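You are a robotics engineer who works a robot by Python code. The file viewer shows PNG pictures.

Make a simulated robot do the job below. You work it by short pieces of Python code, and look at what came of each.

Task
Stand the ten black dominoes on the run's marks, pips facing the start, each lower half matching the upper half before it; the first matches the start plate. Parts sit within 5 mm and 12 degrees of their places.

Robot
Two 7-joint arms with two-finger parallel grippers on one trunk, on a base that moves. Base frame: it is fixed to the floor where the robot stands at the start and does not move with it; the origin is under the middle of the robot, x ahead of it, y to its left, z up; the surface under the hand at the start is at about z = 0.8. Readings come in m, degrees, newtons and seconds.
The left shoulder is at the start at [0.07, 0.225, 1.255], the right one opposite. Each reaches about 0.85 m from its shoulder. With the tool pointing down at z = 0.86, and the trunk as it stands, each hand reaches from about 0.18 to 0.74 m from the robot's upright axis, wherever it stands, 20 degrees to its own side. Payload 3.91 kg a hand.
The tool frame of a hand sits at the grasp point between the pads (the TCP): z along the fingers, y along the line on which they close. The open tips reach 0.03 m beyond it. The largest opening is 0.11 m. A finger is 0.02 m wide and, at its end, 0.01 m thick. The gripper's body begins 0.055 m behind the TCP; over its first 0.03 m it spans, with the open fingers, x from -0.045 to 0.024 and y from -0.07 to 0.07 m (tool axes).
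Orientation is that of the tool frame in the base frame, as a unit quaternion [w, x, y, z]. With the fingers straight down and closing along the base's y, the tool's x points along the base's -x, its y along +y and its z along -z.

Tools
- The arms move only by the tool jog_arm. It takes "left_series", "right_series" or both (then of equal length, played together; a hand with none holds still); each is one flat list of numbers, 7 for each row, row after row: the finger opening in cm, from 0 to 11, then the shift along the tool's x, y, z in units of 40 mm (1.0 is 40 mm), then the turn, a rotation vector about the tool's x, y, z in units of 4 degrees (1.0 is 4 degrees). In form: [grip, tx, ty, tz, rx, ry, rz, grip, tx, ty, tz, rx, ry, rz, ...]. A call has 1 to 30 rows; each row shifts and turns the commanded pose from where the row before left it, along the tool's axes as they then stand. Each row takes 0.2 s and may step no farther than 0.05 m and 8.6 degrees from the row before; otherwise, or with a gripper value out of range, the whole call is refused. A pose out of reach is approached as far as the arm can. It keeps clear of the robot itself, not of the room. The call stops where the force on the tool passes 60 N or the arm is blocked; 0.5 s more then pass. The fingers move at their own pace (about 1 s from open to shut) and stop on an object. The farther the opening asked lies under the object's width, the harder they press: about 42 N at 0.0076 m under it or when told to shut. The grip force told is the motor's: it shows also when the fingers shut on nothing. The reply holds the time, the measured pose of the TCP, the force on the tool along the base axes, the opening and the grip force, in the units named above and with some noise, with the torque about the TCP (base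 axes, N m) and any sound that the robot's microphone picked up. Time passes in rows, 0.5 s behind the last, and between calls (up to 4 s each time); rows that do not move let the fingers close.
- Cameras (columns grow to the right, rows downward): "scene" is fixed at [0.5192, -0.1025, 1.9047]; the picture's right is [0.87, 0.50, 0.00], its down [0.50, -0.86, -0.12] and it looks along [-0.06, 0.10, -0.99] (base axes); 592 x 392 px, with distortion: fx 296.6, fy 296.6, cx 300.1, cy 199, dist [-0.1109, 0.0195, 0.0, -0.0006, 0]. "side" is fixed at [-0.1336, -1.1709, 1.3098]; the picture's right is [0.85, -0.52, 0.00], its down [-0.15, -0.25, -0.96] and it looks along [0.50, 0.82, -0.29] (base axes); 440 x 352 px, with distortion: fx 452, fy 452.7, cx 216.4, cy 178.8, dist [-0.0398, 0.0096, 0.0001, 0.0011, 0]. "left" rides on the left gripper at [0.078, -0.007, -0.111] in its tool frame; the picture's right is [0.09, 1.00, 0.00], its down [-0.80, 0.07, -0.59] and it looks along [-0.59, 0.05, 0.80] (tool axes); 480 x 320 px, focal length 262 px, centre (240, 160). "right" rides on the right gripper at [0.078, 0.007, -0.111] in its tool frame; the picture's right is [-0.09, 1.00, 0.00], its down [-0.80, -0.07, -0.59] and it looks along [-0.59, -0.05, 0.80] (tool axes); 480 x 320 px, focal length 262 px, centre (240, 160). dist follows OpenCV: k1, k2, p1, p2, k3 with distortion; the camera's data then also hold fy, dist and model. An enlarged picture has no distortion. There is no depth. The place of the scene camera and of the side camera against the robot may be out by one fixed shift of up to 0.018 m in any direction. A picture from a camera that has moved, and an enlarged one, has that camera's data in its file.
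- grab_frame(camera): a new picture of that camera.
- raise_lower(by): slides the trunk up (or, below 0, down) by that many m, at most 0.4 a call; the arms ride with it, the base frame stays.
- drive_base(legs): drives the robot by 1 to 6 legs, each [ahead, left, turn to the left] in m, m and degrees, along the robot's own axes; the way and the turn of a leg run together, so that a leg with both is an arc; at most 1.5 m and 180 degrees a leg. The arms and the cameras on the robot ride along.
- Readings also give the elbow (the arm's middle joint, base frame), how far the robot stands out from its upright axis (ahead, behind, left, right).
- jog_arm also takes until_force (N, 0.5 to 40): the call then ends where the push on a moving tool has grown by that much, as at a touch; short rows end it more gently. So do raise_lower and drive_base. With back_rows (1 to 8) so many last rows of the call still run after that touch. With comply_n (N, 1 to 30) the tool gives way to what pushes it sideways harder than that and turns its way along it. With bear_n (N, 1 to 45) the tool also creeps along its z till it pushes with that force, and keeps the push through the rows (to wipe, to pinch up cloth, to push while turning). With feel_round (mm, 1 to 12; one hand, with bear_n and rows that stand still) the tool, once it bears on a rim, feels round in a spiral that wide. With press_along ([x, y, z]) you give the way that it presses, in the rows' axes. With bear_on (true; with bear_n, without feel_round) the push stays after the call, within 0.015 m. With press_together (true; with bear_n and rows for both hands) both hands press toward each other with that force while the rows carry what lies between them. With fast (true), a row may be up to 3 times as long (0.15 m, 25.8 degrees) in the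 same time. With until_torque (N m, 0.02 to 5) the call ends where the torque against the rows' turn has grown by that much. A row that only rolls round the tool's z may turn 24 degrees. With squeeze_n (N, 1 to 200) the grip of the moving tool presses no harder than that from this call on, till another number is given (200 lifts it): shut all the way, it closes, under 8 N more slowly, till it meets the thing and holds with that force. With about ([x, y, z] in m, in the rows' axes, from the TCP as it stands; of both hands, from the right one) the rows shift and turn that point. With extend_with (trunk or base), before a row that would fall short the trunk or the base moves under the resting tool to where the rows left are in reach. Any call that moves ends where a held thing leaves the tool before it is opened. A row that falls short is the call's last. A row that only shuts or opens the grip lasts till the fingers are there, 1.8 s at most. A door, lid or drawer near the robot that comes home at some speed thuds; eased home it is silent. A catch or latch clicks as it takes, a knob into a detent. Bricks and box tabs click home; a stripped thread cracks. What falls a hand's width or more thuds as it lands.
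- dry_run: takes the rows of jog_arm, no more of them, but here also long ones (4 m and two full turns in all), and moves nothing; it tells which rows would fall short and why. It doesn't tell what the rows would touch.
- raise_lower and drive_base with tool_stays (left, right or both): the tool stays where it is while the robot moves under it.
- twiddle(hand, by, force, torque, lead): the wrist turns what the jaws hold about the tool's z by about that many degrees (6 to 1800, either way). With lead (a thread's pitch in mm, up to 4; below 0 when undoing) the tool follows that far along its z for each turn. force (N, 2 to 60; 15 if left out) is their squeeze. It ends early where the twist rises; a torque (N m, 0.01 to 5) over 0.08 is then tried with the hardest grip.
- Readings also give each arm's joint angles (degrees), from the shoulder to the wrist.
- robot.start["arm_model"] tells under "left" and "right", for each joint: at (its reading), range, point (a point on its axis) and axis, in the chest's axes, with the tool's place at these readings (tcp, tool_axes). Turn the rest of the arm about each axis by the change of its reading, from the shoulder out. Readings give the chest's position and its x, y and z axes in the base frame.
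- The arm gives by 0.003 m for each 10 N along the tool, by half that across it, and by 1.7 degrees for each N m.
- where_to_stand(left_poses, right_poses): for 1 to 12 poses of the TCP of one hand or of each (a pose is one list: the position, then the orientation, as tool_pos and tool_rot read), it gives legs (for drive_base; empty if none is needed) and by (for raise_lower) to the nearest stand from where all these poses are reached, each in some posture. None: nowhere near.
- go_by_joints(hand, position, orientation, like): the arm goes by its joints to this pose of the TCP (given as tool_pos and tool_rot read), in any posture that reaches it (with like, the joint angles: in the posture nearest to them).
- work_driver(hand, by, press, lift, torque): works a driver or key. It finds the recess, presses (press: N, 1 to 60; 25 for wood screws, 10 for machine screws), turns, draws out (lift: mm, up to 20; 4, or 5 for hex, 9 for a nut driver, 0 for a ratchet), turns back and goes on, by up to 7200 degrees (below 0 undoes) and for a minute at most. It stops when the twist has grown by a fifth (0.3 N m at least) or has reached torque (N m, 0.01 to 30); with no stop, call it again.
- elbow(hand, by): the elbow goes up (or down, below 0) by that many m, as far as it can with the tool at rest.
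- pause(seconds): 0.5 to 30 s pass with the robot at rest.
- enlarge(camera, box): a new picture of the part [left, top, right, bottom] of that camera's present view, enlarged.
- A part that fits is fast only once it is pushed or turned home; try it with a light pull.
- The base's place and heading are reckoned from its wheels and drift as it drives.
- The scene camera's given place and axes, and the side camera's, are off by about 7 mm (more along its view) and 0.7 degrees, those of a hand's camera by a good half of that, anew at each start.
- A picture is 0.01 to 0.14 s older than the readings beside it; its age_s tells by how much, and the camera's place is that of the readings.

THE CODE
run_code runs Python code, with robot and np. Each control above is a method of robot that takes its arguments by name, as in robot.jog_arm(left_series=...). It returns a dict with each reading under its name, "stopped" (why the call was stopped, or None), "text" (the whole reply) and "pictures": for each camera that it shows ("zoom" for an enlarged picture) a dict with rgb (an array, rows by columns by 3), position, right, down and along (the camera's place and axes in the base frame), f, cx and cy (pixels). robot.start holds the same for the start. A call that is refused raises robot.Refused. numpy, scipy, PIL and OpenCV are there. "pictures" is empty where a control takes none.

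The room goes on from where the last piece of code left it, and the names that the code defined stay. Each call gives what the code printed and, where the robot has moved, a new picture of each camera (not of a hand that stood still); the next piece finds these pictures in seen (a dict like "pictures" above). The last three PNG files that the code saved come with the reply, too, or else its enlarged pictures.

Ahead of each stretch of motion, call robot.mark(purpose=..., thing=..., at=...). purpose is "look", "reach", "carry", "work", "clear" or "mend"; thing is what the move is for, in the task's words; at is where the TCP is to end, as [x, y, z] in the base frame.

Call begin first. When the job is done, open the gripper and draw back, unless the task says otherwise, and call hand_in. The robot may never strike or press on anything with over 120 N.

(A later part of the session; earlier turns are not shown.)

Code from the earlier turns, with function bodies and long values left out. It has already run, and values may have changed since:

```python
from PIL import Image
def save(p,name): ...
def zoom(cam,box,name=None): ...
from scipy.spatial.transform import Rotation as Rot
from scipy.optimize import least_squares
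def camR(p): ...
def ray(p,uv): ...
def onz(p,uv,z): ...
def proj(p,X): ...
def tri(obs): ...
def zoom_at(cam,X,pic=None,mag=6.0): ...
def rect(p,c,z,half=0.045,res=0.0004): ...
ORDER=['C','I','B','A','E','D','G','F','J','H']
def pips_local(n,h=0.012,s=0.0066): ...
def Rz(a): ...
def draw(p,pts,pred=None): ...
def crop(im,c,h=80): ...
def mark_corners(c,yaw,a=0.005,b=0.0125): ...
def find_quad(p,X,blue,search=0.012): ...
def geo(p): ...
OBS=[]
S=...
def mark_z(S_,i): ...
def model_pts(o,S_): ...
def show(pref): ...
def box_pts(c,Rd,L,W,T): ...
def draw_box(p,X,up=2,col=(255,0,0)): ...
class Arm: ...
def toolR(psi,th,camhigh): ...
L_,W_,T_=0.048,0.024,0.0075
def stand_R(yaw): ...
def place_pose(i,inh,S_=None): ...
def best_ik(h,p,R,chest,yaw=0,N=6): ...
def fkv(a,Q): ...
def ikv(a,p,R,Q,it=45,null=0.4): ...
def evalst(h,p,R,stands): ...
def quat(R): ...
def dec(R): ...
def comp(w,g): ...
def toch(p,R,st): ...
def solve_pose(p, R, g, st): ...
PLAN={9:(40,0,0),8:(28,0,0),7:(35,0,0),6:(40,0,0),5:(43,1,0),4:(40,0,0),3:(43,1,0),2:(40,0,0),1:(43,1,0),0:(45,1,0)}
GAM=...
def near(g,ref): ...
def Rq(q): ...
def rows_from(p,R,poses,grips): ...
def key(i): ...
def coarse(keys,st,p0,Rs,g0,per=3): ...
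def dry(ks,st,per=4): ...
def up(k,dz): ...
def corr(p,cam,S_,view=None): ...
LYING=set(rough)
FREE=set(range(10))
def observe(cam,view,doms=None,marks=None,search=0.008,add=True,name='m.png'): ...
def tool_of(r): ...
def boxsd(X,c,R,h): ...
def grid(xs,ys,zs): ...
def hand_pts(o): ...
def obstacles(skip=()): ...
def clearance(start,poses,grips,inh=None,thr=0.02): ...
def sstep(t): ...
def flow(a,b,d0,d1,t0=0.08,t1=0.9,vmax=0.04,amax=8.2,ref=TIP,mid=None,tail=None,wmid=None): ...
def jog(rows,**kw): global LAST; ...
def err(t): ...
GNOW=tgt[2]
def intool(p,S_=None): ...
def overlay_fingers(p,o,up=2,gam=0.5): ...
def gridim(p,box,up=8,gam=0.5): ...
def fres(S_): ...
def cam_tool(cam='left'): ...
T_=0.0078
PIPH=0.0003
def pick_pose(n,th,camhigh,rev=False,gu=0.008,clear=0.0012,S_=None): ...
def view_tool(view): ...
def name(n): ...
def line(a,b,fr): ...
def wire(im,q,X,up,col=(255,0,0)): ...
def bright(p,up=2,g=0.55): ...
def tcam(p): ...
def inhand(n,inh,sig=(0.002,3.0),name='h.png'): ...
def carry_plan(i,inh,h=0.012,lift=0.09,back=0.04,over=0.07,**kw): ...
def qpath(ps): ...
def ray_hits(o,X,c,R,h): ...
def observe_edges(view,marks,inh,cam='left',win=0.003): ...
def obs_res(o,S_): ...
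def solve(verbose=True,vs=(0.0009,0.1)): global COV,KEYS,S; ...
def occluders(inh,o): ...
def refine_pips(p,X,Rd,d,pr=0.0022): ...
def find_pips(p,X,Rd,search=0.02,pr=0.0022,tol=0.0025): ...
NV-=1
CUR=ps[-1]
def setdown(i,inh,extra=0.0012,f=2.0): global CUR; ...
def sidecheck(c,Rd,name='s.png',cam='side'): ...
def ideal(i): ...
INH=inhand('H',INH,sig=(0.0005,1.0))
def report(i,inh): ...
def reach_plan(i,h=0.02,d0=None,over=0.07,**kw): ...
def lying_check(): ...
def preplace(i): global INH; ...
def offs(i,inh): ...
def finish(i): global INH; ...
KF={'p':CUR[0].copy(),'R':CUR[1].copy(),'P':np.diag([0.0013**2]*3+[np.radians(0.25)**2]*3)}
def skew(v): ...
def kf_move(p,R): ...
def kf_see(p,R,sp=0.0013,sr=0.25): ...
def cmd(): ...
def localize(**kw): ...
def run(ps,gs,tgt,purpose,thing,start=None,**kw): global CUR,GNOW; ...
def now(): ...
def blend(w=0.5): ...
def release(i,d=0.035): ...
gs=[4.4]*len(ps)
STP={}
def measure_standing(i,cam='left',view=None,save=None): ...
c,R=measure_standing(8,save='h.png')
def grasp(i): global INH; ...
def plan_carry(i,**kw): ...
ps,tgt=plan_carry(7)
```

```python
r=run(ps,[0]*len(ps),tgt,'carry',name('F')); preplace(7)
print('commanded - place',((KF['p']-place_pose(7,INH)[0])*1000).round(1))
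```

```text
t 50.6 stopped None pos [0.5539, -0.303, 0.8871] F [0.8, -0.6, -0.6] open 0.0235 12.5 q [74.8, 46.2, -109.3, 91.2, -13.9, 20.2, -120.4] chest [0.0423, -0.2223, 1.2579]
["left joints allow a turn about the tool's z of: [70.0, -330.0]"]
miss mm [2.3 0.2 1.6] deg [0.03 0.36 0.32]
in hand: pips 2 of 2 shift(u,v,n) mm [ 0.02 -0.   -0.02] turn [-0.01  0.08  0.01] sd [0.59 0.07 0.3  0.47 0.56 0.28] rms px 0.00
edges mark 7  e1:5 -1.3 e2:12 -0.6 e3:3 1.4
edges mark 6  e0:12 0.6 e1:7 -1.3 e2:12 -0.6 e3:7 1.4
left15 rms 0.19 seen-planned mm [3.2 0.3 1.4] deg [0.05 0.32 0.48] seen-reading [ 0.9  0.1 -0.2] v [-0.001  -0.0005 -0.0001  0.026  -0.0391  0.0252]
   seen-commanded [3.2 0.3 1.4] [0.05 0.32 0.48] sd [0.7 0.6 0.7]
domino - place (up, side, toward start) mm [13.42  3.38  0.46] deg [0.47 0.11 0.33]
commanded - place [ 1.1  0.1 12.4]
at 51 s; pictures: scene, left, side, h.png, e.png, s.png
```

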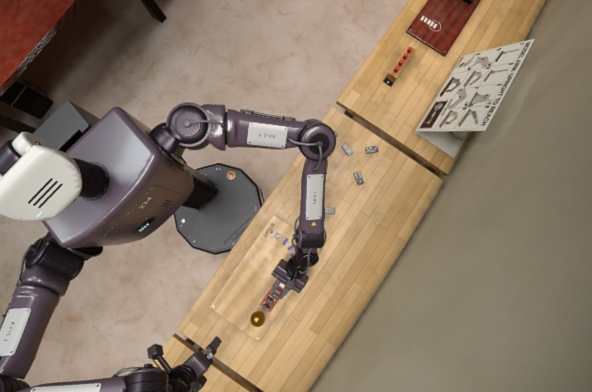

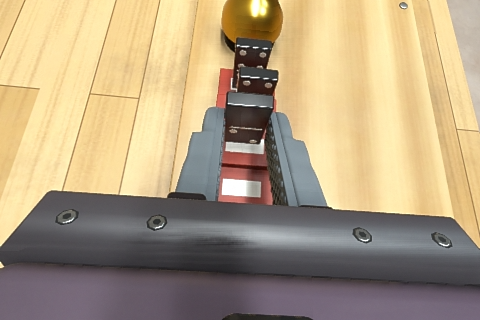

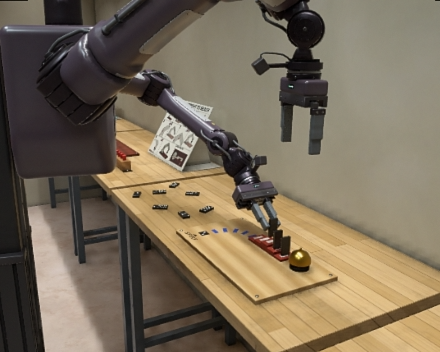

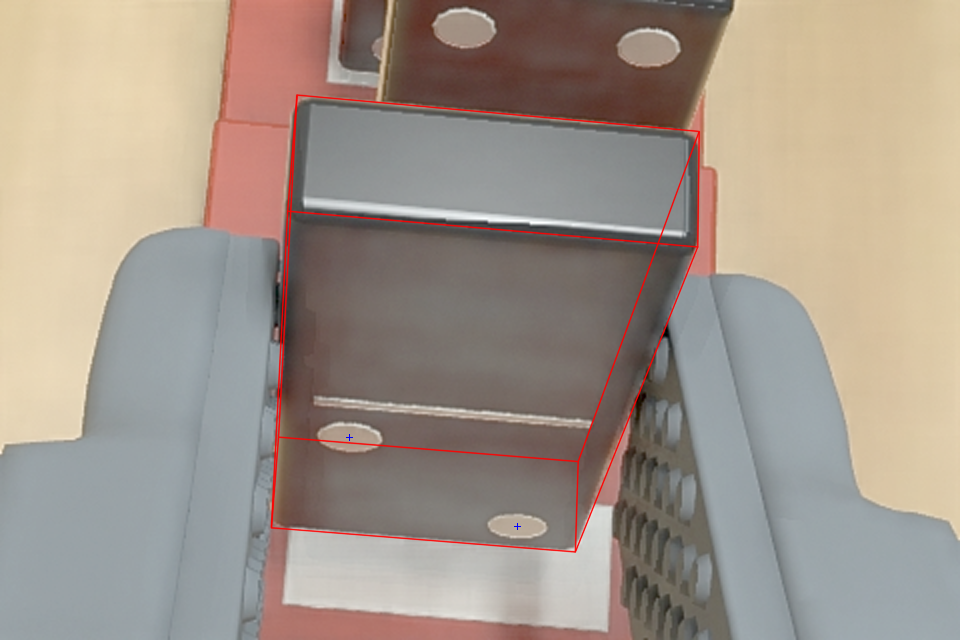

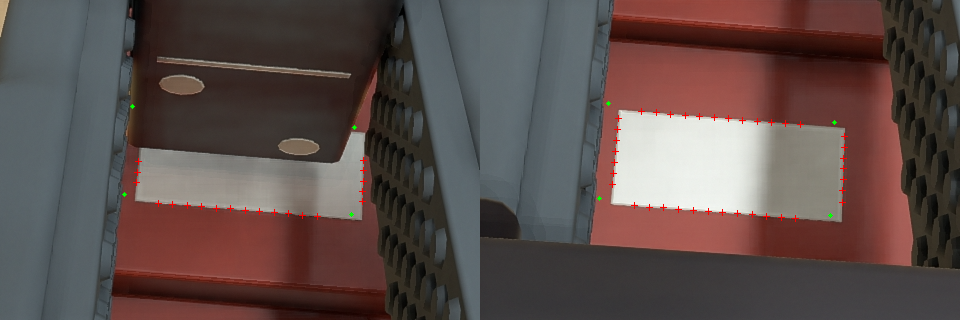

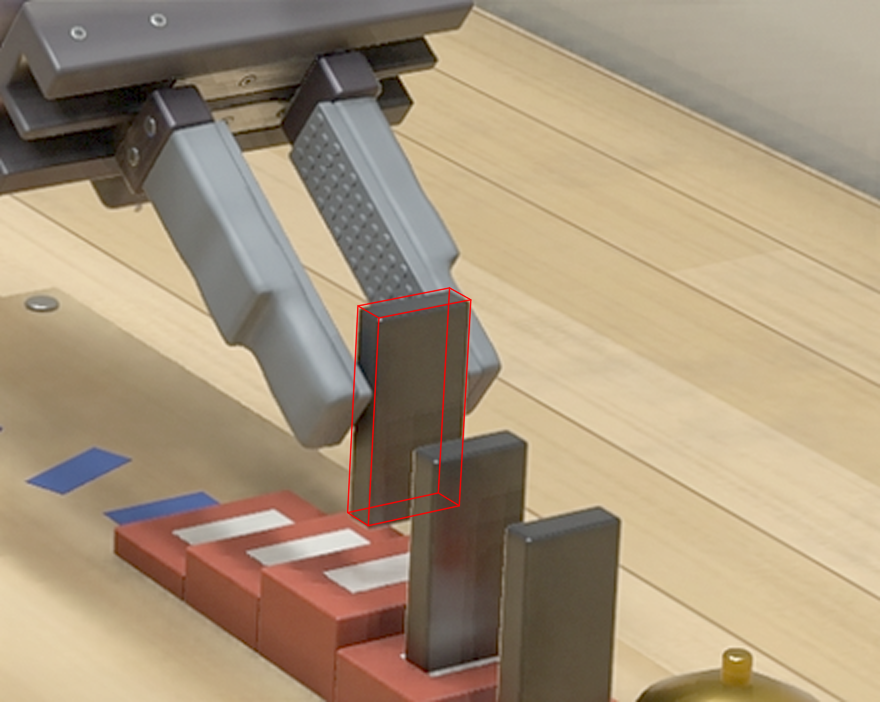

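```python
def setdown(i,inh,extra=0.0014,f=2.0):
    global CUR
    p2,R2=place_pose(i,inh); st=blend(0.5); d=p2-st[0]; H=-d[2]; rv=Rot.from_matrix(st[1].T@R2).as_rotvec()
    left=[H*0.62,H*0.3,0.0016,0.0007,0.0,-0.0007,-0.0014,-0.0021]; fr=[0.6,1]+[1]*(len(left)-2)
    ps=[(np.r_[st[0][:2]+d[:2]*s,p2[2]+h],st[1]@Rot.from_rotvec(rv*s).as_matrix()) for h,s in zip(left,fr)]
    r=run(ps,[0]*len(ps),(p2,R2,GNOW),'carry',name(ORDER[i]),start=st,until_force=f); CUR=(p2,R2)
    if r is not None and r['stopped']: KF['p'][2]=p2[2]
    return r
def finish(i):
    global INH
    r=setdown(i,INH)
    if r is None: return False
    INH=inhand(ORDER[i],INH,sig=(0.0005,1.5)); localize(edges=[j for j in(i,i-1,i-2) if j>=0],inh=INH); report(i,INH)
    d,a=offs(i,INH); touched=r['stopped'] is not None and 'force' in r['stopped']
    ok=np.hypot(d[1],d[2])<2.6 and np.abs(a).max()<2.5 and (d[0]<1.4 if touched else d[0]<0.4)
    if ok:
        release(i); localize(marks=[j for j in(i-1,i-2) if j>=0]); m=measure_standing(i,save='h.png'); sidecheck(*(m or ideal(i)))
    else: print('NOT RELEASED'); sidecheck(*ideal(i))
    return ok
def plan_reach(i,**kw):
    lying_check(); ps,tgt=reach_plan(i,**kw)
    print(len(ps),clearance(cmd(),ps,[4.4]*len(ps),thr=0.03)); full=(ps+[key(i)[0][:2]])[:30]
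    print(robot.dry_run(left_series=rows_from(*cmd(),full,[4.4]*len(full)))['text']); return ps,tgt
if finish(7): ps,tgt=plan_reach(6)
```

```text
t 52.1 stopped stopped in row 5 (left hand): the force on the tool changed by as much as was asked; the commanded pose now lies on the row's line, as far along as the tool got pos [0.5501, -0.302, 0.8736] F [-0.4, 0.2, 0.5] open 0.0235 12.1 q [73.3, 45.6, -109.8, 90.4, -12.5, 20.1, -121.9] chest [0.0423, -0.2223, 1.2579]
["left joints allow a turn about the tool's z of: [70.0, -340.0]", "stopped in row 5 (left hand): the force on the tool changed by as much as was asked; the commanded pose now lies on the row's line, as far along as the tool got"]
miss mm [-1.4  1.2  2.2] deg [ 0.08 -0.22 -0.11]
in hand: pips 2 of 2 shift(u,v,n) mm [ 0.    0.01 -0.  ] turn [ 0.02 -0.16  0.03] sd [0.44 0.07 0.23 0.47 0.55 0.27] rms px 0.00
edges mark 7  e2:11 -0.1
edges mark 6  e0:12 0.3 e1:7 0.8 e2:12 -0.3
left16 rms 0.24 seen-planned mm [-1.5  0.2  1. ] deg [-0.09 -0.34 -0.06] seen-reading [-0.1 -0.9  0.8] v [ 0.0007 -0.0001  0.0007  0.0075  0.0267 -0.016 ]
   seen-commanded [-0.5  0.3  1. ] [-0.06 -0.21  0.12] sd [0.6 0.6 1.1]
domino - place (up, side, toward start) mm [ 0.95 -1.48  0.03] deg [-0.04 -0.22 -0.32]
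finger-st7 8.8@2
t 54.0 stopped None pos [0.5524, -0.2778, 0.8978] F [0.5, -0.8, -0.1] open 0.0434 0.0 q [76.2, 50.9, -109.7, 94.5, -14.9, 21.6, -122.2] chest [0.0421, -0.2219, 1.2579]
["left joints allow a turn about the tool's z of: [70.0, -330.0]"]
miss mm [ 0.3 -0.9  0.5] deg [ 0.05 -0.12  0.1 ]
mark:6 n4 off [-0.4  0.4] shape 0.08 
mark:5 n4 off [-0.2 -1.4] shape 1.79 DROPPED
left17 rms 0.08 seen-planned mm [ 0.5 -0.9  0.7] deg [-0.01 -0.08  0.17] seen-reading [ 0.2 -0.   0.1] v [ 0.0003 -0.0003 -0.0008  0.0146  0.0157  0.0187]
   seen-commanded [ 0.5 -0.9  0.7] [-0.01 -0.08  0.17] sd [0.6 0.6 0.9]
standing 7 the 2-0 domino pips 2 side -1.3 mm, toward start -0.8 mm, turn -0.0 deg, rms 0.17
lying, off by mm: {'A': [0.2], 'B': [0.2, 0.1], 'C': [0.1], 'D': [0.2], 'E': [0.2, 0.1], 'G': [0.2], 'I': [0.1, 0.1]}
25 finger-lyG 16.0@24; finger-table 20.2@24; finger-st7 24.9@0
every row is in reach
at 54 s; pictures: scene, left, side, m.png, h.png, s.png
```

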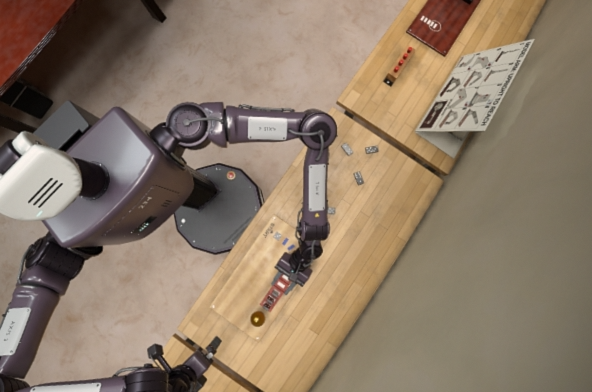

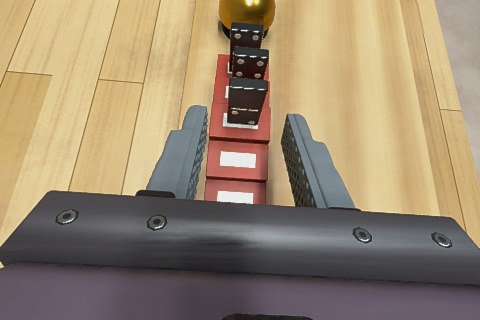

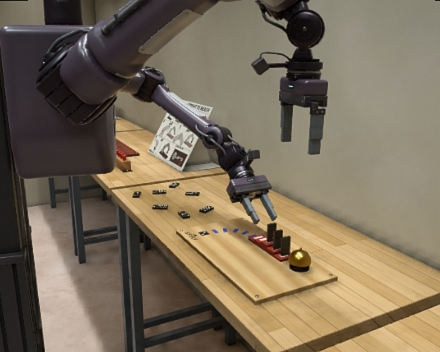

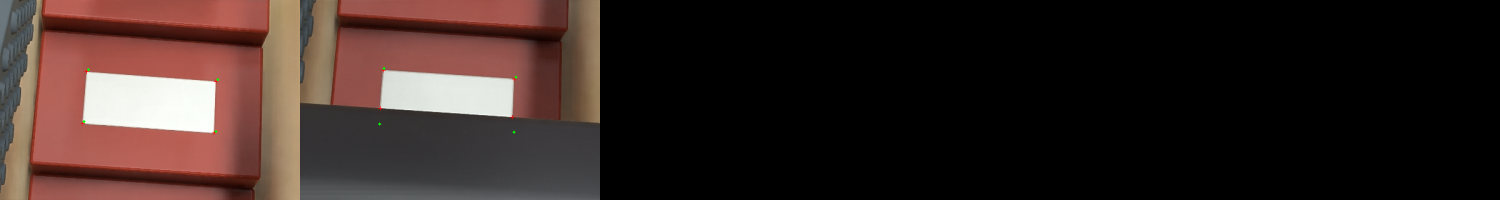

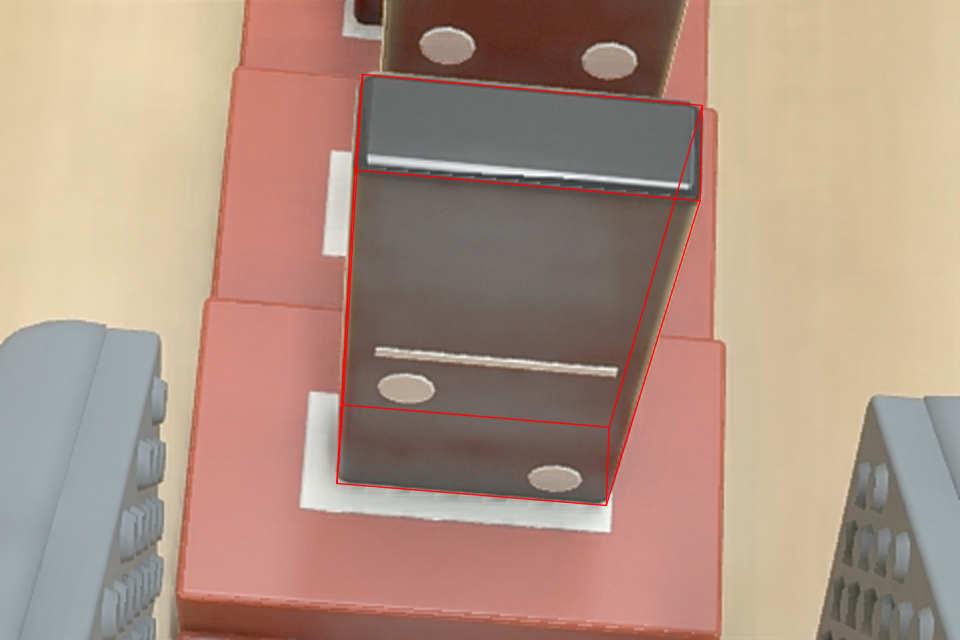

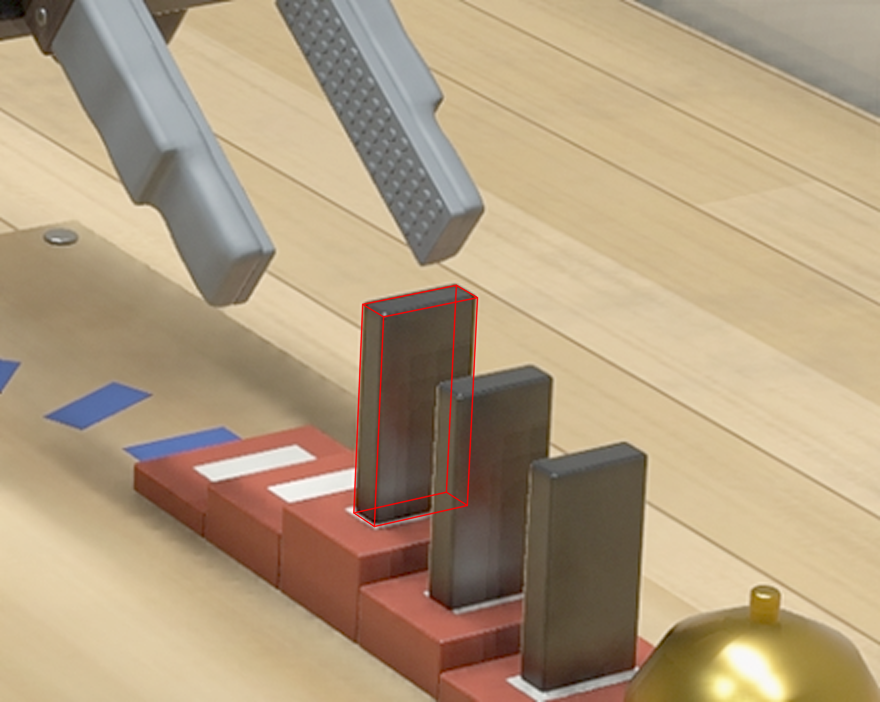

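```python
for th in (38,35,32):
    PLAN[6]=(th,0,1); GAM[6]=(-276,-274)
    ps,tgt=reach_plan(6); k,k2=key(6); full=ps+[k[:2]]
    inh=pick_pose('G',*PLAN[6])[2]
    ps2=flow(k,up(k2,0.012),np.array([0,0,0.11]),np.array([0,0.03,0.09]),ref=inh[0]); allp=(full+ps2[1::2])[:30]
    print(th,len(ps),len(ps2),clearance(cmd(),ps,[4.4]*len(ps),thr=0.04)); print(qpath(full)[-1].round(0))
    print(robot.dry_run(left_series=rows_from(*cmd(),allp,[4.4]*len(allp)))['text'])
```

```text
38 16 17 finger-lyG 15.9@15; finger-table 20.2@15; finger-st7 24.7@0; finger-lyI 36.4@15
[  91.   28. -138.  100.  -81.  -13.  -96.    0.]
every row is in reach
35 15 17 finger-lyG 15.9@14; finger-table 20.2@14; finger-st7 24.9@0; finger-lyI 36.1@14
[  91.   32. -136.  102.  -80.  -15.  -98.    0.]
every row is in reach
32 15 17 finger-lyG 15.9@14; finger-table 20.2@14; finger-st7 24.8@0; finger-lyI 35.7@14
[  90.   37. -133.  103.  -80.  -17. -101.    0.]
every row is in reach
at 54 s; pictures: scene, side
```

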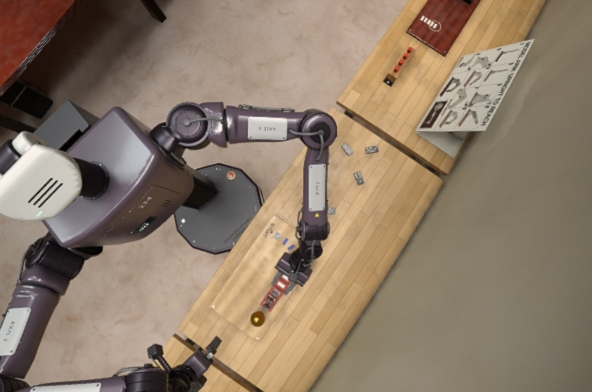

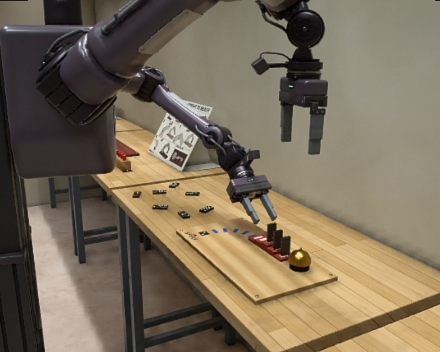

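```python
PLAN[6]=(35,0,1)
_kfsee=kf_see
LAGGY=[False]
def kf_see(p,R,sp=0.0013,sr=0.25):
    if LAGGY[0]: sp,sr=0.002,0.35
    LAGGY[0]=False; _kfsee(p,R,sp,sr)
_blend=blend
def blend(w=None): return _blend(0.2)
def reach_and_grasp(i,ps,tgt):
    n=ORDER[i]; r=run(ps,[4.4]*len(ps),tgt,'reach',name(n))
    if r is None or r['stopped']: return False
    before=S['d_'+n].copy(); LAGGY[0]=True
    v=localize(doms=sorted(LYING),marks=[j for j in(0,1,2) if j in FREE])
    mine=[o for o in OBS if o['view']==v and o['kind']=='dom' and o['id']==n]
    d=(key(i)[0][0]-CUR[0])*1000; print('to go',d.round(1))
    if not mine or np.abs(obs_res(mine[0],S)).max()>1.5 or np.hypot(*d[:2])>5: print('NOT GRASPED'); return False
    r=grasp(i); return r is not None and 0.021<r['left_opening']<0.026
ps,tgt=reach_plan(6)
if reach_and_grasp(6,ps,tgt): ps,tgt=plan_carry(6)
```

```text
t 57.5 stopped None pos [0.4745, 0.0027, 0.8513] F [0.1, -0.6, -0.5] open 0.0434 0.1 q [96.7, 31.1, -139.9, 106.7, -78.8, -11.7, -95.5] chest [0.0435, -0.223, 1.2601]
["left joints allow a turn about the tool's z of: [70.0, -270.0]"]
miss mm [-0.7  0.4  0.7] deg [ 0.12 -0.01 -0.1 ]
dom:A n2 off [-1.5  0.4] shape 0.03 
dom:B n6 off [-1.5  0.5] shape 0.05 
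dom:D n6 off [-1.5  0.5] shape 0.07 
dom:G n4 off [-1.3  0.5] shape 0.15 
dom:I n10 off [-1.5  0.6] shape 0.08 
left18 rms 0.10 seen-planned mm [-1.2 -1.  -0.5] deg [ 0.16  0.06 -0.22] seen-reading [-0.5 -1.4 -1.3] v [ 0.001  -0.0006  0.0001 -0.0145  0.0601  0.0464]
   seen-commanded [-1.2 -1.  -0.5] [ 0.16  0.06 -0.22] sd [0.6 0.6 0.9]
to go [  1.3   1.  -19.4]
t 60.3 stopped None pos [0.4751, 0.0023, 0.831] F [0.2, -0.1, -1.0] open 0.0237 12.9 q [93.9, 29.9, -140.4, 103.9, -76.9, -13.1, -95.9] chest [0.0435, -0.223, 1.2601]
["left joints allow a turn about the tool's z of: [70.0, -270.0]"]
miss mm [-0.1  0.   0.4] deg [ 0.09 -0.14 -0.21]
dom:B n4 off [ 1.4 -0.5] shape 0.21 
dom:E n7 off [ 1.5 -0.5] shape 0.13 
dom:I n10 off [ 1.5 -0.3] shape 0.12 
left19 rms 0.18 seen-planned mm [-0.9 -0.5  0.2] deg [ 0.07 -0.16 -0.27] seen-reading [-0.8 -0.6 -0.2] v [-0.0008  0.0003 -0.0006 -0.0095 -0.0623 -0.0281]
   seen-commanded [-1.2 -0.7  0.1] [ 0.1  -0.15 -0.31] sd [0.6 0.5 0.7]
prior shift (u,v,n) [-0.61  0.   -0.21]
in hand: pips 4 of 4 shift(u,v,n) mm [-0.49 -0.08  0.86] turn [0.09 0.21 0.21] sd [0.41 0.04 0.2  0.23 0.14 0.1 ] rms px 0.05
16 finger-table 3.6@0; held-table 3.7@0; held-step6 12.0@15; held-step7 12.2@15; held-step5 22.0@15; finger-st7 22.1@15; held-st7 22.3@15; held-board 26.1@15
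at place: held-step6 0.0@0; held-step7 11.2@0; held-step5 13.1@0; held-board 14.1@0; finger-step6 16.4@0
every row is in reach
at 60 s; pictures: scene, left, side, m.png, h.png
```

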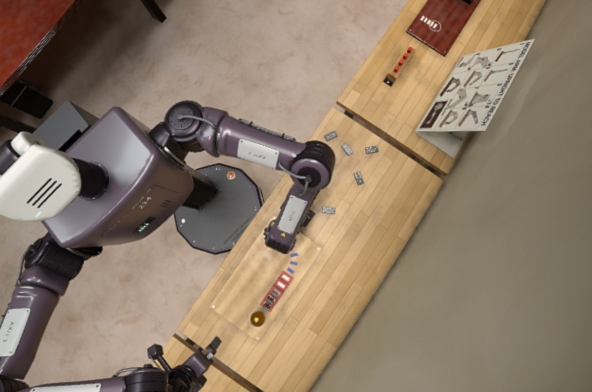

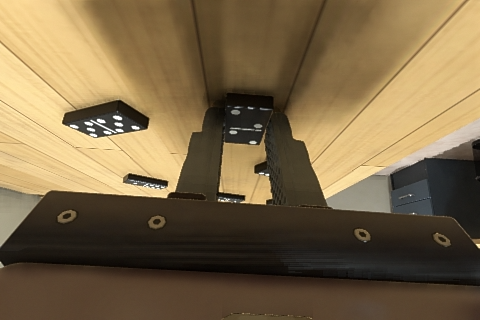

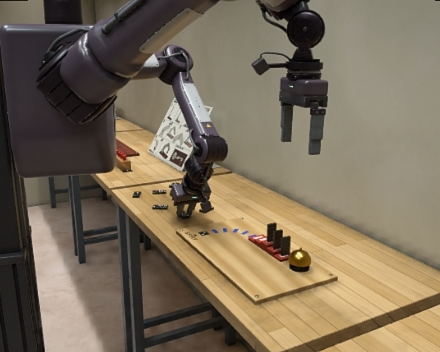

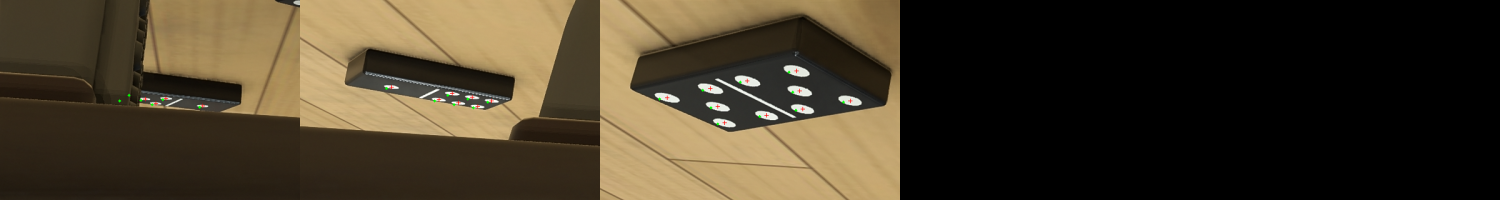

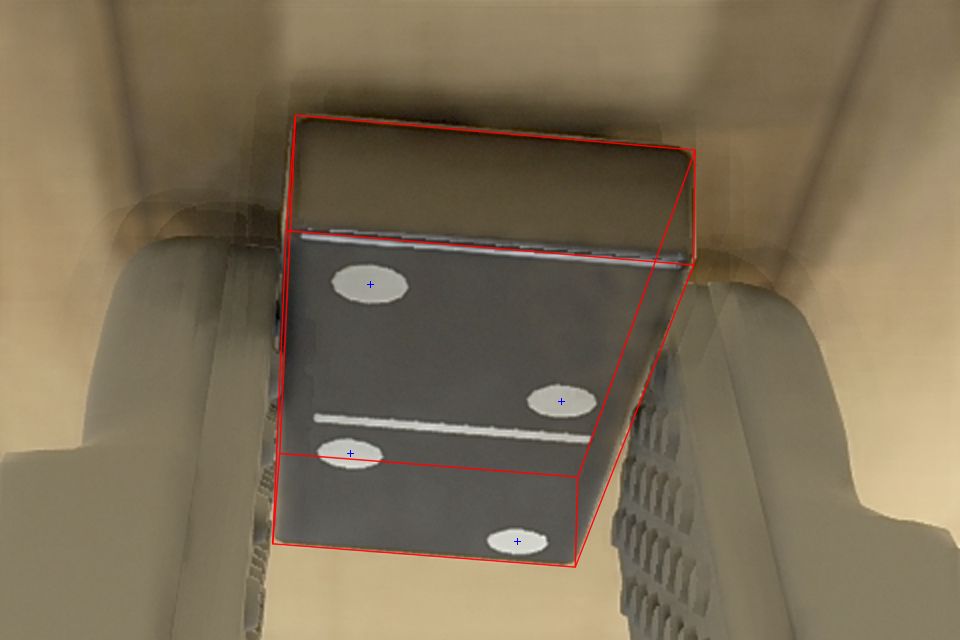

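```python
def carry_and_place(i,ps,tgt):
    r=run(ps,[0]*len(ps),tgt,'carry',name(ORDER[i]))
    if r is None or r['stopped'] or not 0.021<r['left_opening']<0.026: return False
    old=INH; LAGGY[0]=True; nv=len(OBS); preplace(i); d,a=offs(i,INH)
    print('commanded - place',((KF['p']-place_pose(i,INH)[0])*1000).round(1))
    if len(OBS)==nv or np.hypot(d[1],d[2])>5 or not 8<d[0]<16 or np.abs(a).max()>2 or np.linalg.norm(old[0]-INH[0])>0.0012: print('NOT SET DOWN'); return False
    return finish(i)
if carry_and_place(6,ps,tgt): ps,tgt=plan_reach(5)
```

```text
t 63.8 stopped None pos [0.5569, -0.2735, 0.8803] F [0.2, -0.7, -0.4] open 0.0237 13.1 q [77.6, 49.3, -114.9, 92.1, -10.2, 23.1, -121.0] chest [0.0435, -0.2219, 1.2552]
["left joints allow a turn about the tool's z of: [70.0, -330.0]"]
miss mm [ 3.4 -0.3  0.9] deg [-0.06  0.04  0.17]
in hand: pips 4 of 4 shift(u,v,n) mm [-0.04 -0.01 -0.09] turn [0.01 0.04 0.01] sd [0.42 0.04 0.2  0.23 0.15 0.1 ] rms px 0.03
edges mark 6  e1:6 0.9 e2:12 -0.5 e3:3 -0.8
edges mark 5  e0:12 0.5 e1:7 0.9 e2:12 -0.4 e3:7 -0.8
left20 rms 0.20 seen-planned mm [2.6 0.2 0.8] deg [-0.01  0.02  0.17] seen-reading [-0.8  0.5 -0.1] v [ 0.0007 -0.0003 -0.0004  0.0152  0.0252 -0.053 ]
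   seen-commanded [2.6 0.2 0.8] [-0.01  0.02  0.17] sd [0.6 0.6 0.7]
domino - place (up, side, toward start) mm [12.79  2.63  0.27] deg [0.18 0.02 0.03]
commanded - place [ 0.2 -0.  12.1]
t 65.8 stopped stopped in row 8 (left hand): the force on the tool changed by as much as was asked; the commanded pose now lies on the row's line, as far along as the tool got pos [0.5548, -0.2731, 0.8677] F [0.8, -0.2, -0.2] open 0.0237 12.5 q [76.1, 48.6, -115.0, 90.9, -9.2, 23.0, -121.6] chest [0.0436, -0.2219, 1.2552]
["left joints allow a turn about the tool's z of: [70.0, -340.0]", "stopped in row 8 (left hand): the force on the tool changed by as much as was asked; the commanded pose now lies on the row's line, as far along as the tool got"]
miss mm [1.2 0.  2.4] deg [0.04 0.04 0.37]
in hand: pips 4 of 4 shift(u,v,n) mm [-0.04  0.01 -0.04] turn [-0.   -0.    0.01] sd [0.35 0.04 0.17 0.23 0.14 0.1 ] rms px 0.04
edges mark 6  e1:0 0.4 e2:12 0.2
edges mark 5  e0:12 -0.2 e1:7 0.4 e2:12 0.2
left21 rms 0.22 seen-planned mm [ 0.2 -0.1  0.8] deg [ 0.11 -0.01  0.25] seen-reading [-1.  -0.1  0.5] v [ 0.0004  0.0002  0.0001 -0.0021  0.0123 -0.0121]
   seen-commanded [ 0.7 -0.   0.8] [ 0.11 -0.01  0.28] sd [0.6 0.5 1.1]
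domino - place (up, side, toward start) mm [ 0.66  0.32 -0.04] deg [0.25 0.11 0.01]
finger-st6 9.7@2
t 67.8 stopped None pos [0.5558, -0.2454, 0.8911] F [0.1, -0.1, 0.9] open 0.0436 0.0 q [79.5, 54.0, -115.5, 94.7, -12.0, 25.3, -122.6] chest [0.0435, -0.2218, 1.2552]
["left joints allow a turn about the tool's z of: [60.0, -320.0]"]
miss mm [0.8 1.5 0.1] deg [ 0.03  0.11 -0.22]
mark:5 n4 off [-0.2 -1.2] shape 0.07 
mark:4 n4 off [-0.1 -1.9] shape 1.03 DROPPED
left22 rms 0.07 seen-planned mm [0.1 1.  0.8] deg [ 0.01  0.04 -0.26] seen-reading [-0.8 -0.6  0.7] v [ 0.0001  0.0009  0.0006 -0.0412  0.0046 -0.0153]
   seen-commanded [0.1 1.  0.8] [ 0.01  0.04 -0.26] sd [0.5 0.5 0.9]
standing 6 the 2-2 domino pips 4 side 0.5 mm, toward start -1.0 mm, turn -0.4 deg, rms 0.19
lying, off by mm: {'A': [0.2], 'B': [0.2, 0.1], 'C': [0.1], 'D': [0.2], 'E': [0.2, 0.1], 'I': [0.1]}
14 finger-lyD 16.0@13; finger-table 20.3@13; finger-st6 25.8@0
every row is in reach
at 68 s; pictures: scene, left, side, m.png, h.png, s.png
```

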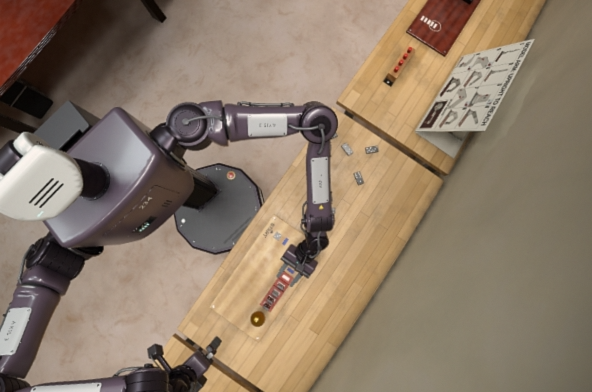

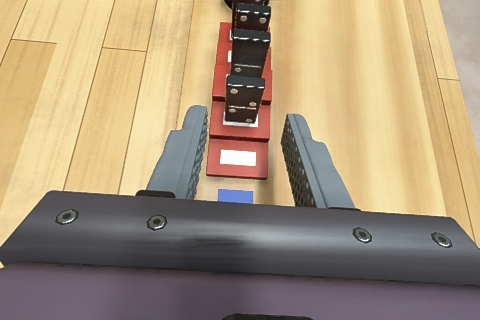

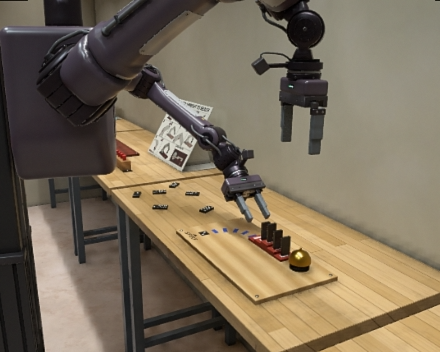

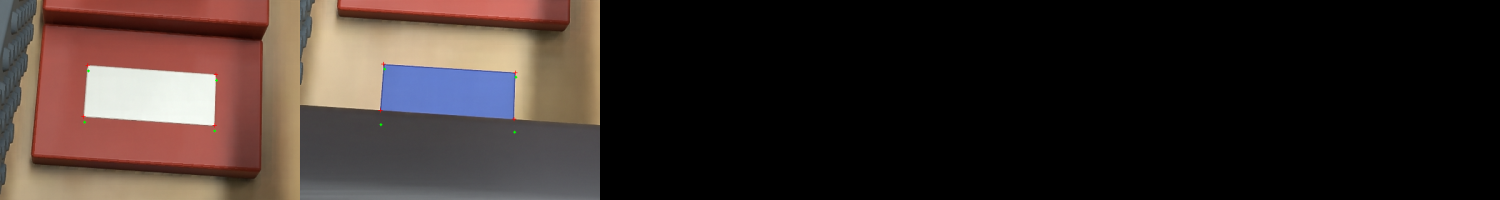

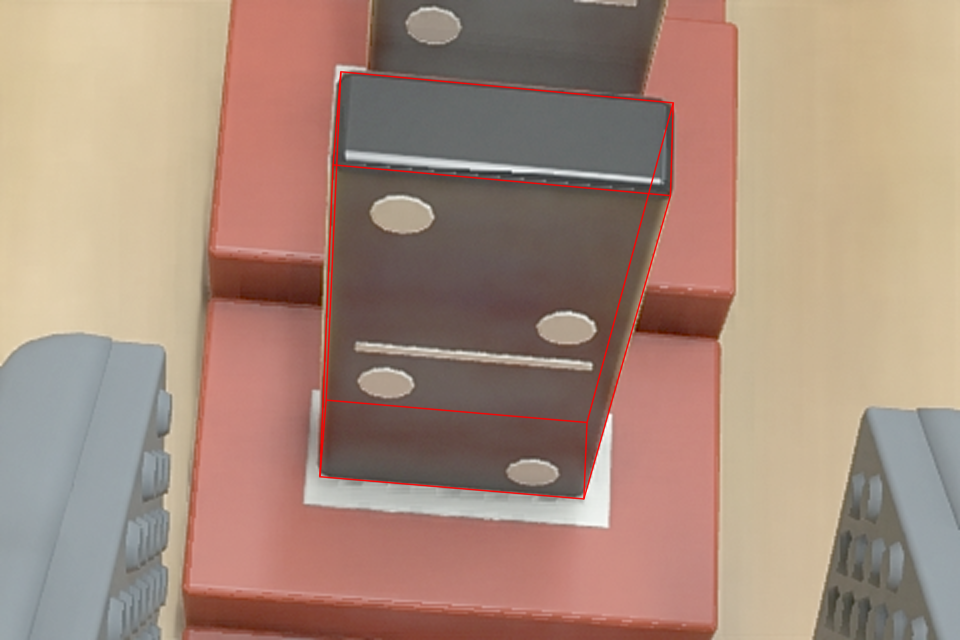

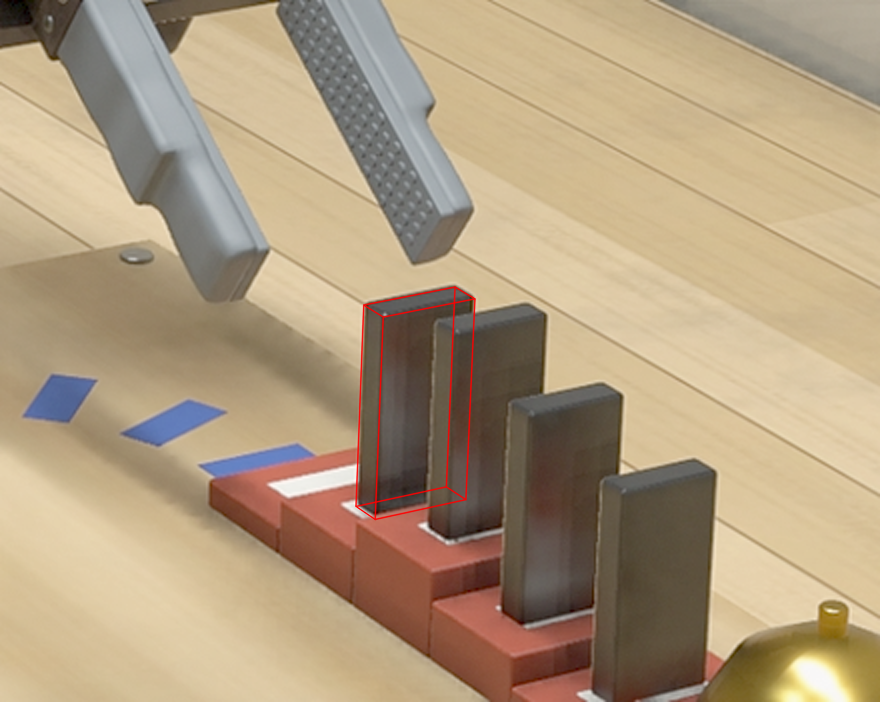

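```python
if reach_and_grasp(5,ps,tgt): ps,tgt=plan_carry(5)
```

```text
t 71.7 stopped None pos [0.4267, 0.1341, 0.8497] F [-0.1, 0.4, -0.6] open 0.0436 0.1 q [85.2, 123.3, -135.4, 116.7, -8.6, 9.0, -127.8] chest [0.0404, -0.2202, 1.2555]
["left joints allow a turn about the tool's z of: [50.0, -310.0]"]
miss mm [0.4 1.4 0.5] deg [-0.05  0.37 -0.01]
dom:D n7 off [0.3 0. ] shape 0.03 
left23 rms 0.04 seen-planned mm [0.4 0.5 0.3] deg [0.02 0.11 0.08] seen-reading [-0.  -0.9 -0.2] v [-0.0002 -0.     -0.0001  0.0015 -0.0062  0.0284]
   seen-commanded [0.4 0.5 0.3] [0.02 0.11 0.08] sd [0.7 0.6 0.9]
to go [ -0.4  -0.6 -20.3]
t 74.3 stopped None pos [0.4259, 0.1313, 0.8281] F [0.1, 1.1, 3.4] open 0.0239 12.3 q [87.5, 120.3, -141.5, 113.7, -3.9, 9.1, -128.3] chest [0.0402, -0.2204, 1.2555]
["left joints allow a turn about the tool's z of: [50.0, -320.0]"]
miss mm [-0.3 -1.3 -1.1] deg [-0.13 -0.25  0.01]
nothing seen
prior shift (u,v,n) [ 0. -0.  0.]
in hand: pips 8 of 8 shift(u,v,n) mm [-1.16  0.01  0.25] turn [ 0.03 -0.05  0.2 ] sd [0.11 0.04 0.34 0.41 0.41 0.11] rms px 0.04
21 held-table 3.4@0; finger-table 3.7@0; held-step5 12.0@20; held-step6 12.2@20; held-board 19.1@20; held-st6 22.2@20; finger-st6 22.5@20
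at place: held-step5 0.0@0; held-board 7.1@0; held-step6 11.1@0; finger-step5 18.1@0; held-table 18.5@0
every row is in reach
at 74 s; pictures: scene, left, side, m.png, h.png
```

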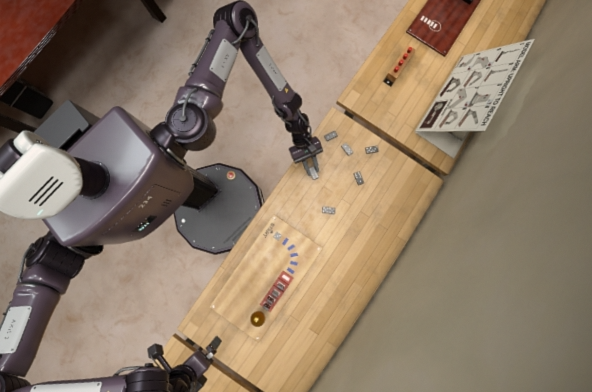

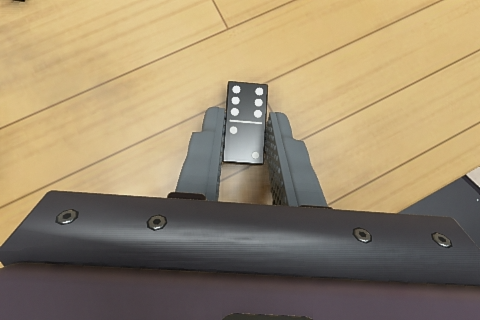

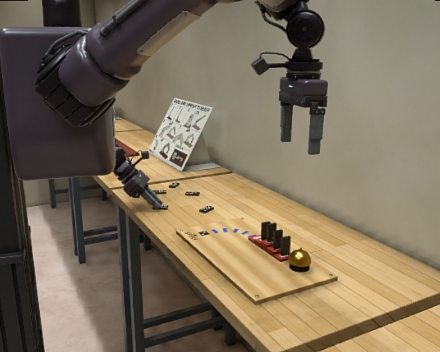

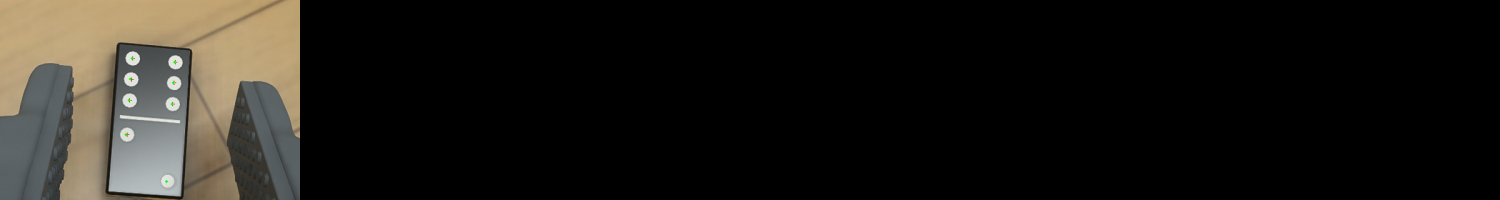

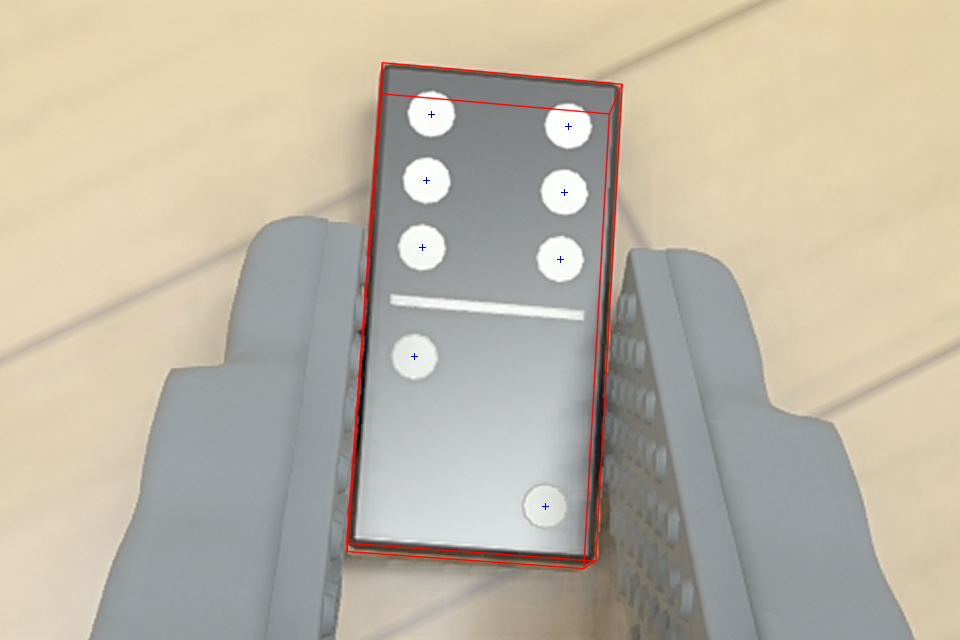

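```python
_pp=pick_pose
def pick_pose(n,th,camhigh,rev=False,gu=0.008,clear=None,S_=None): return _pp(n,th,camhigh,rev,gu,0.002 if camhigh else 0.0016,S_)
r=run(ps,[0]*len(ps),tgt,'carry',name('D')); LAGGY[0]=True; preplace(5)
print('commanded - place',((KF['p']-place_pose(5,INH)[0])*1000).round(1))
```

```text
t 79.7 stopped None pos [0.5559, -0.244, 0.8741] F [1.0, -0.1, -0.2] open 0.0238 12.7 q [80.5, 51.5, -115.0, 94.3, -19.6, 19.5, 56.7] chest [0.0415, -0.2212, 1.2574]
["left joints allow a turn about the tool's z of: [240.0, -130.0]"]
miss mm [ 0.5  0.4 -2.5] deg [ 0.03 -0.06 -0.25]
in hand: pips 8 of 8 shift(u,v,n) mm [0.03 0.01 0.06] turn [ 0.06  0.06 -0.07] sd [0.13 0.04 0.37 0.42 0.59 0.11] rms px 0.03
edges mark 5  e0:12 -1.2 e1:6 -0.7 e2:12 1.2 e3:6 0.3
edges mark 4  e0:12 -1.3 e1:6 -0.6 e2:12 1.4 e3:6 0.3
left25 rms 0.23 seen-planned mm [-0.1  0.7 -3.5] deg [ 0.16 -0.04 -0.41] seen-reading [-0.6  0.3 -1. ] v [ 0.0005 -0.0006 -0.0006  0.1027  0.0611 -0.0119]
   seen-commanded [-0.1  0.7 -3.5] [ 0.16 -0.04 -0.41] sd [0.6 0.6 0.8]
domino - place (up, side, toward start) mm [ 8.47 -0.26  0.9 ] deg [-0.35  0.22 -0.1 ]
commanded - place [-0.   0.1 11.5]
at 80 s; pictures: scene, left, side, h.png, e.png, s.png
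```

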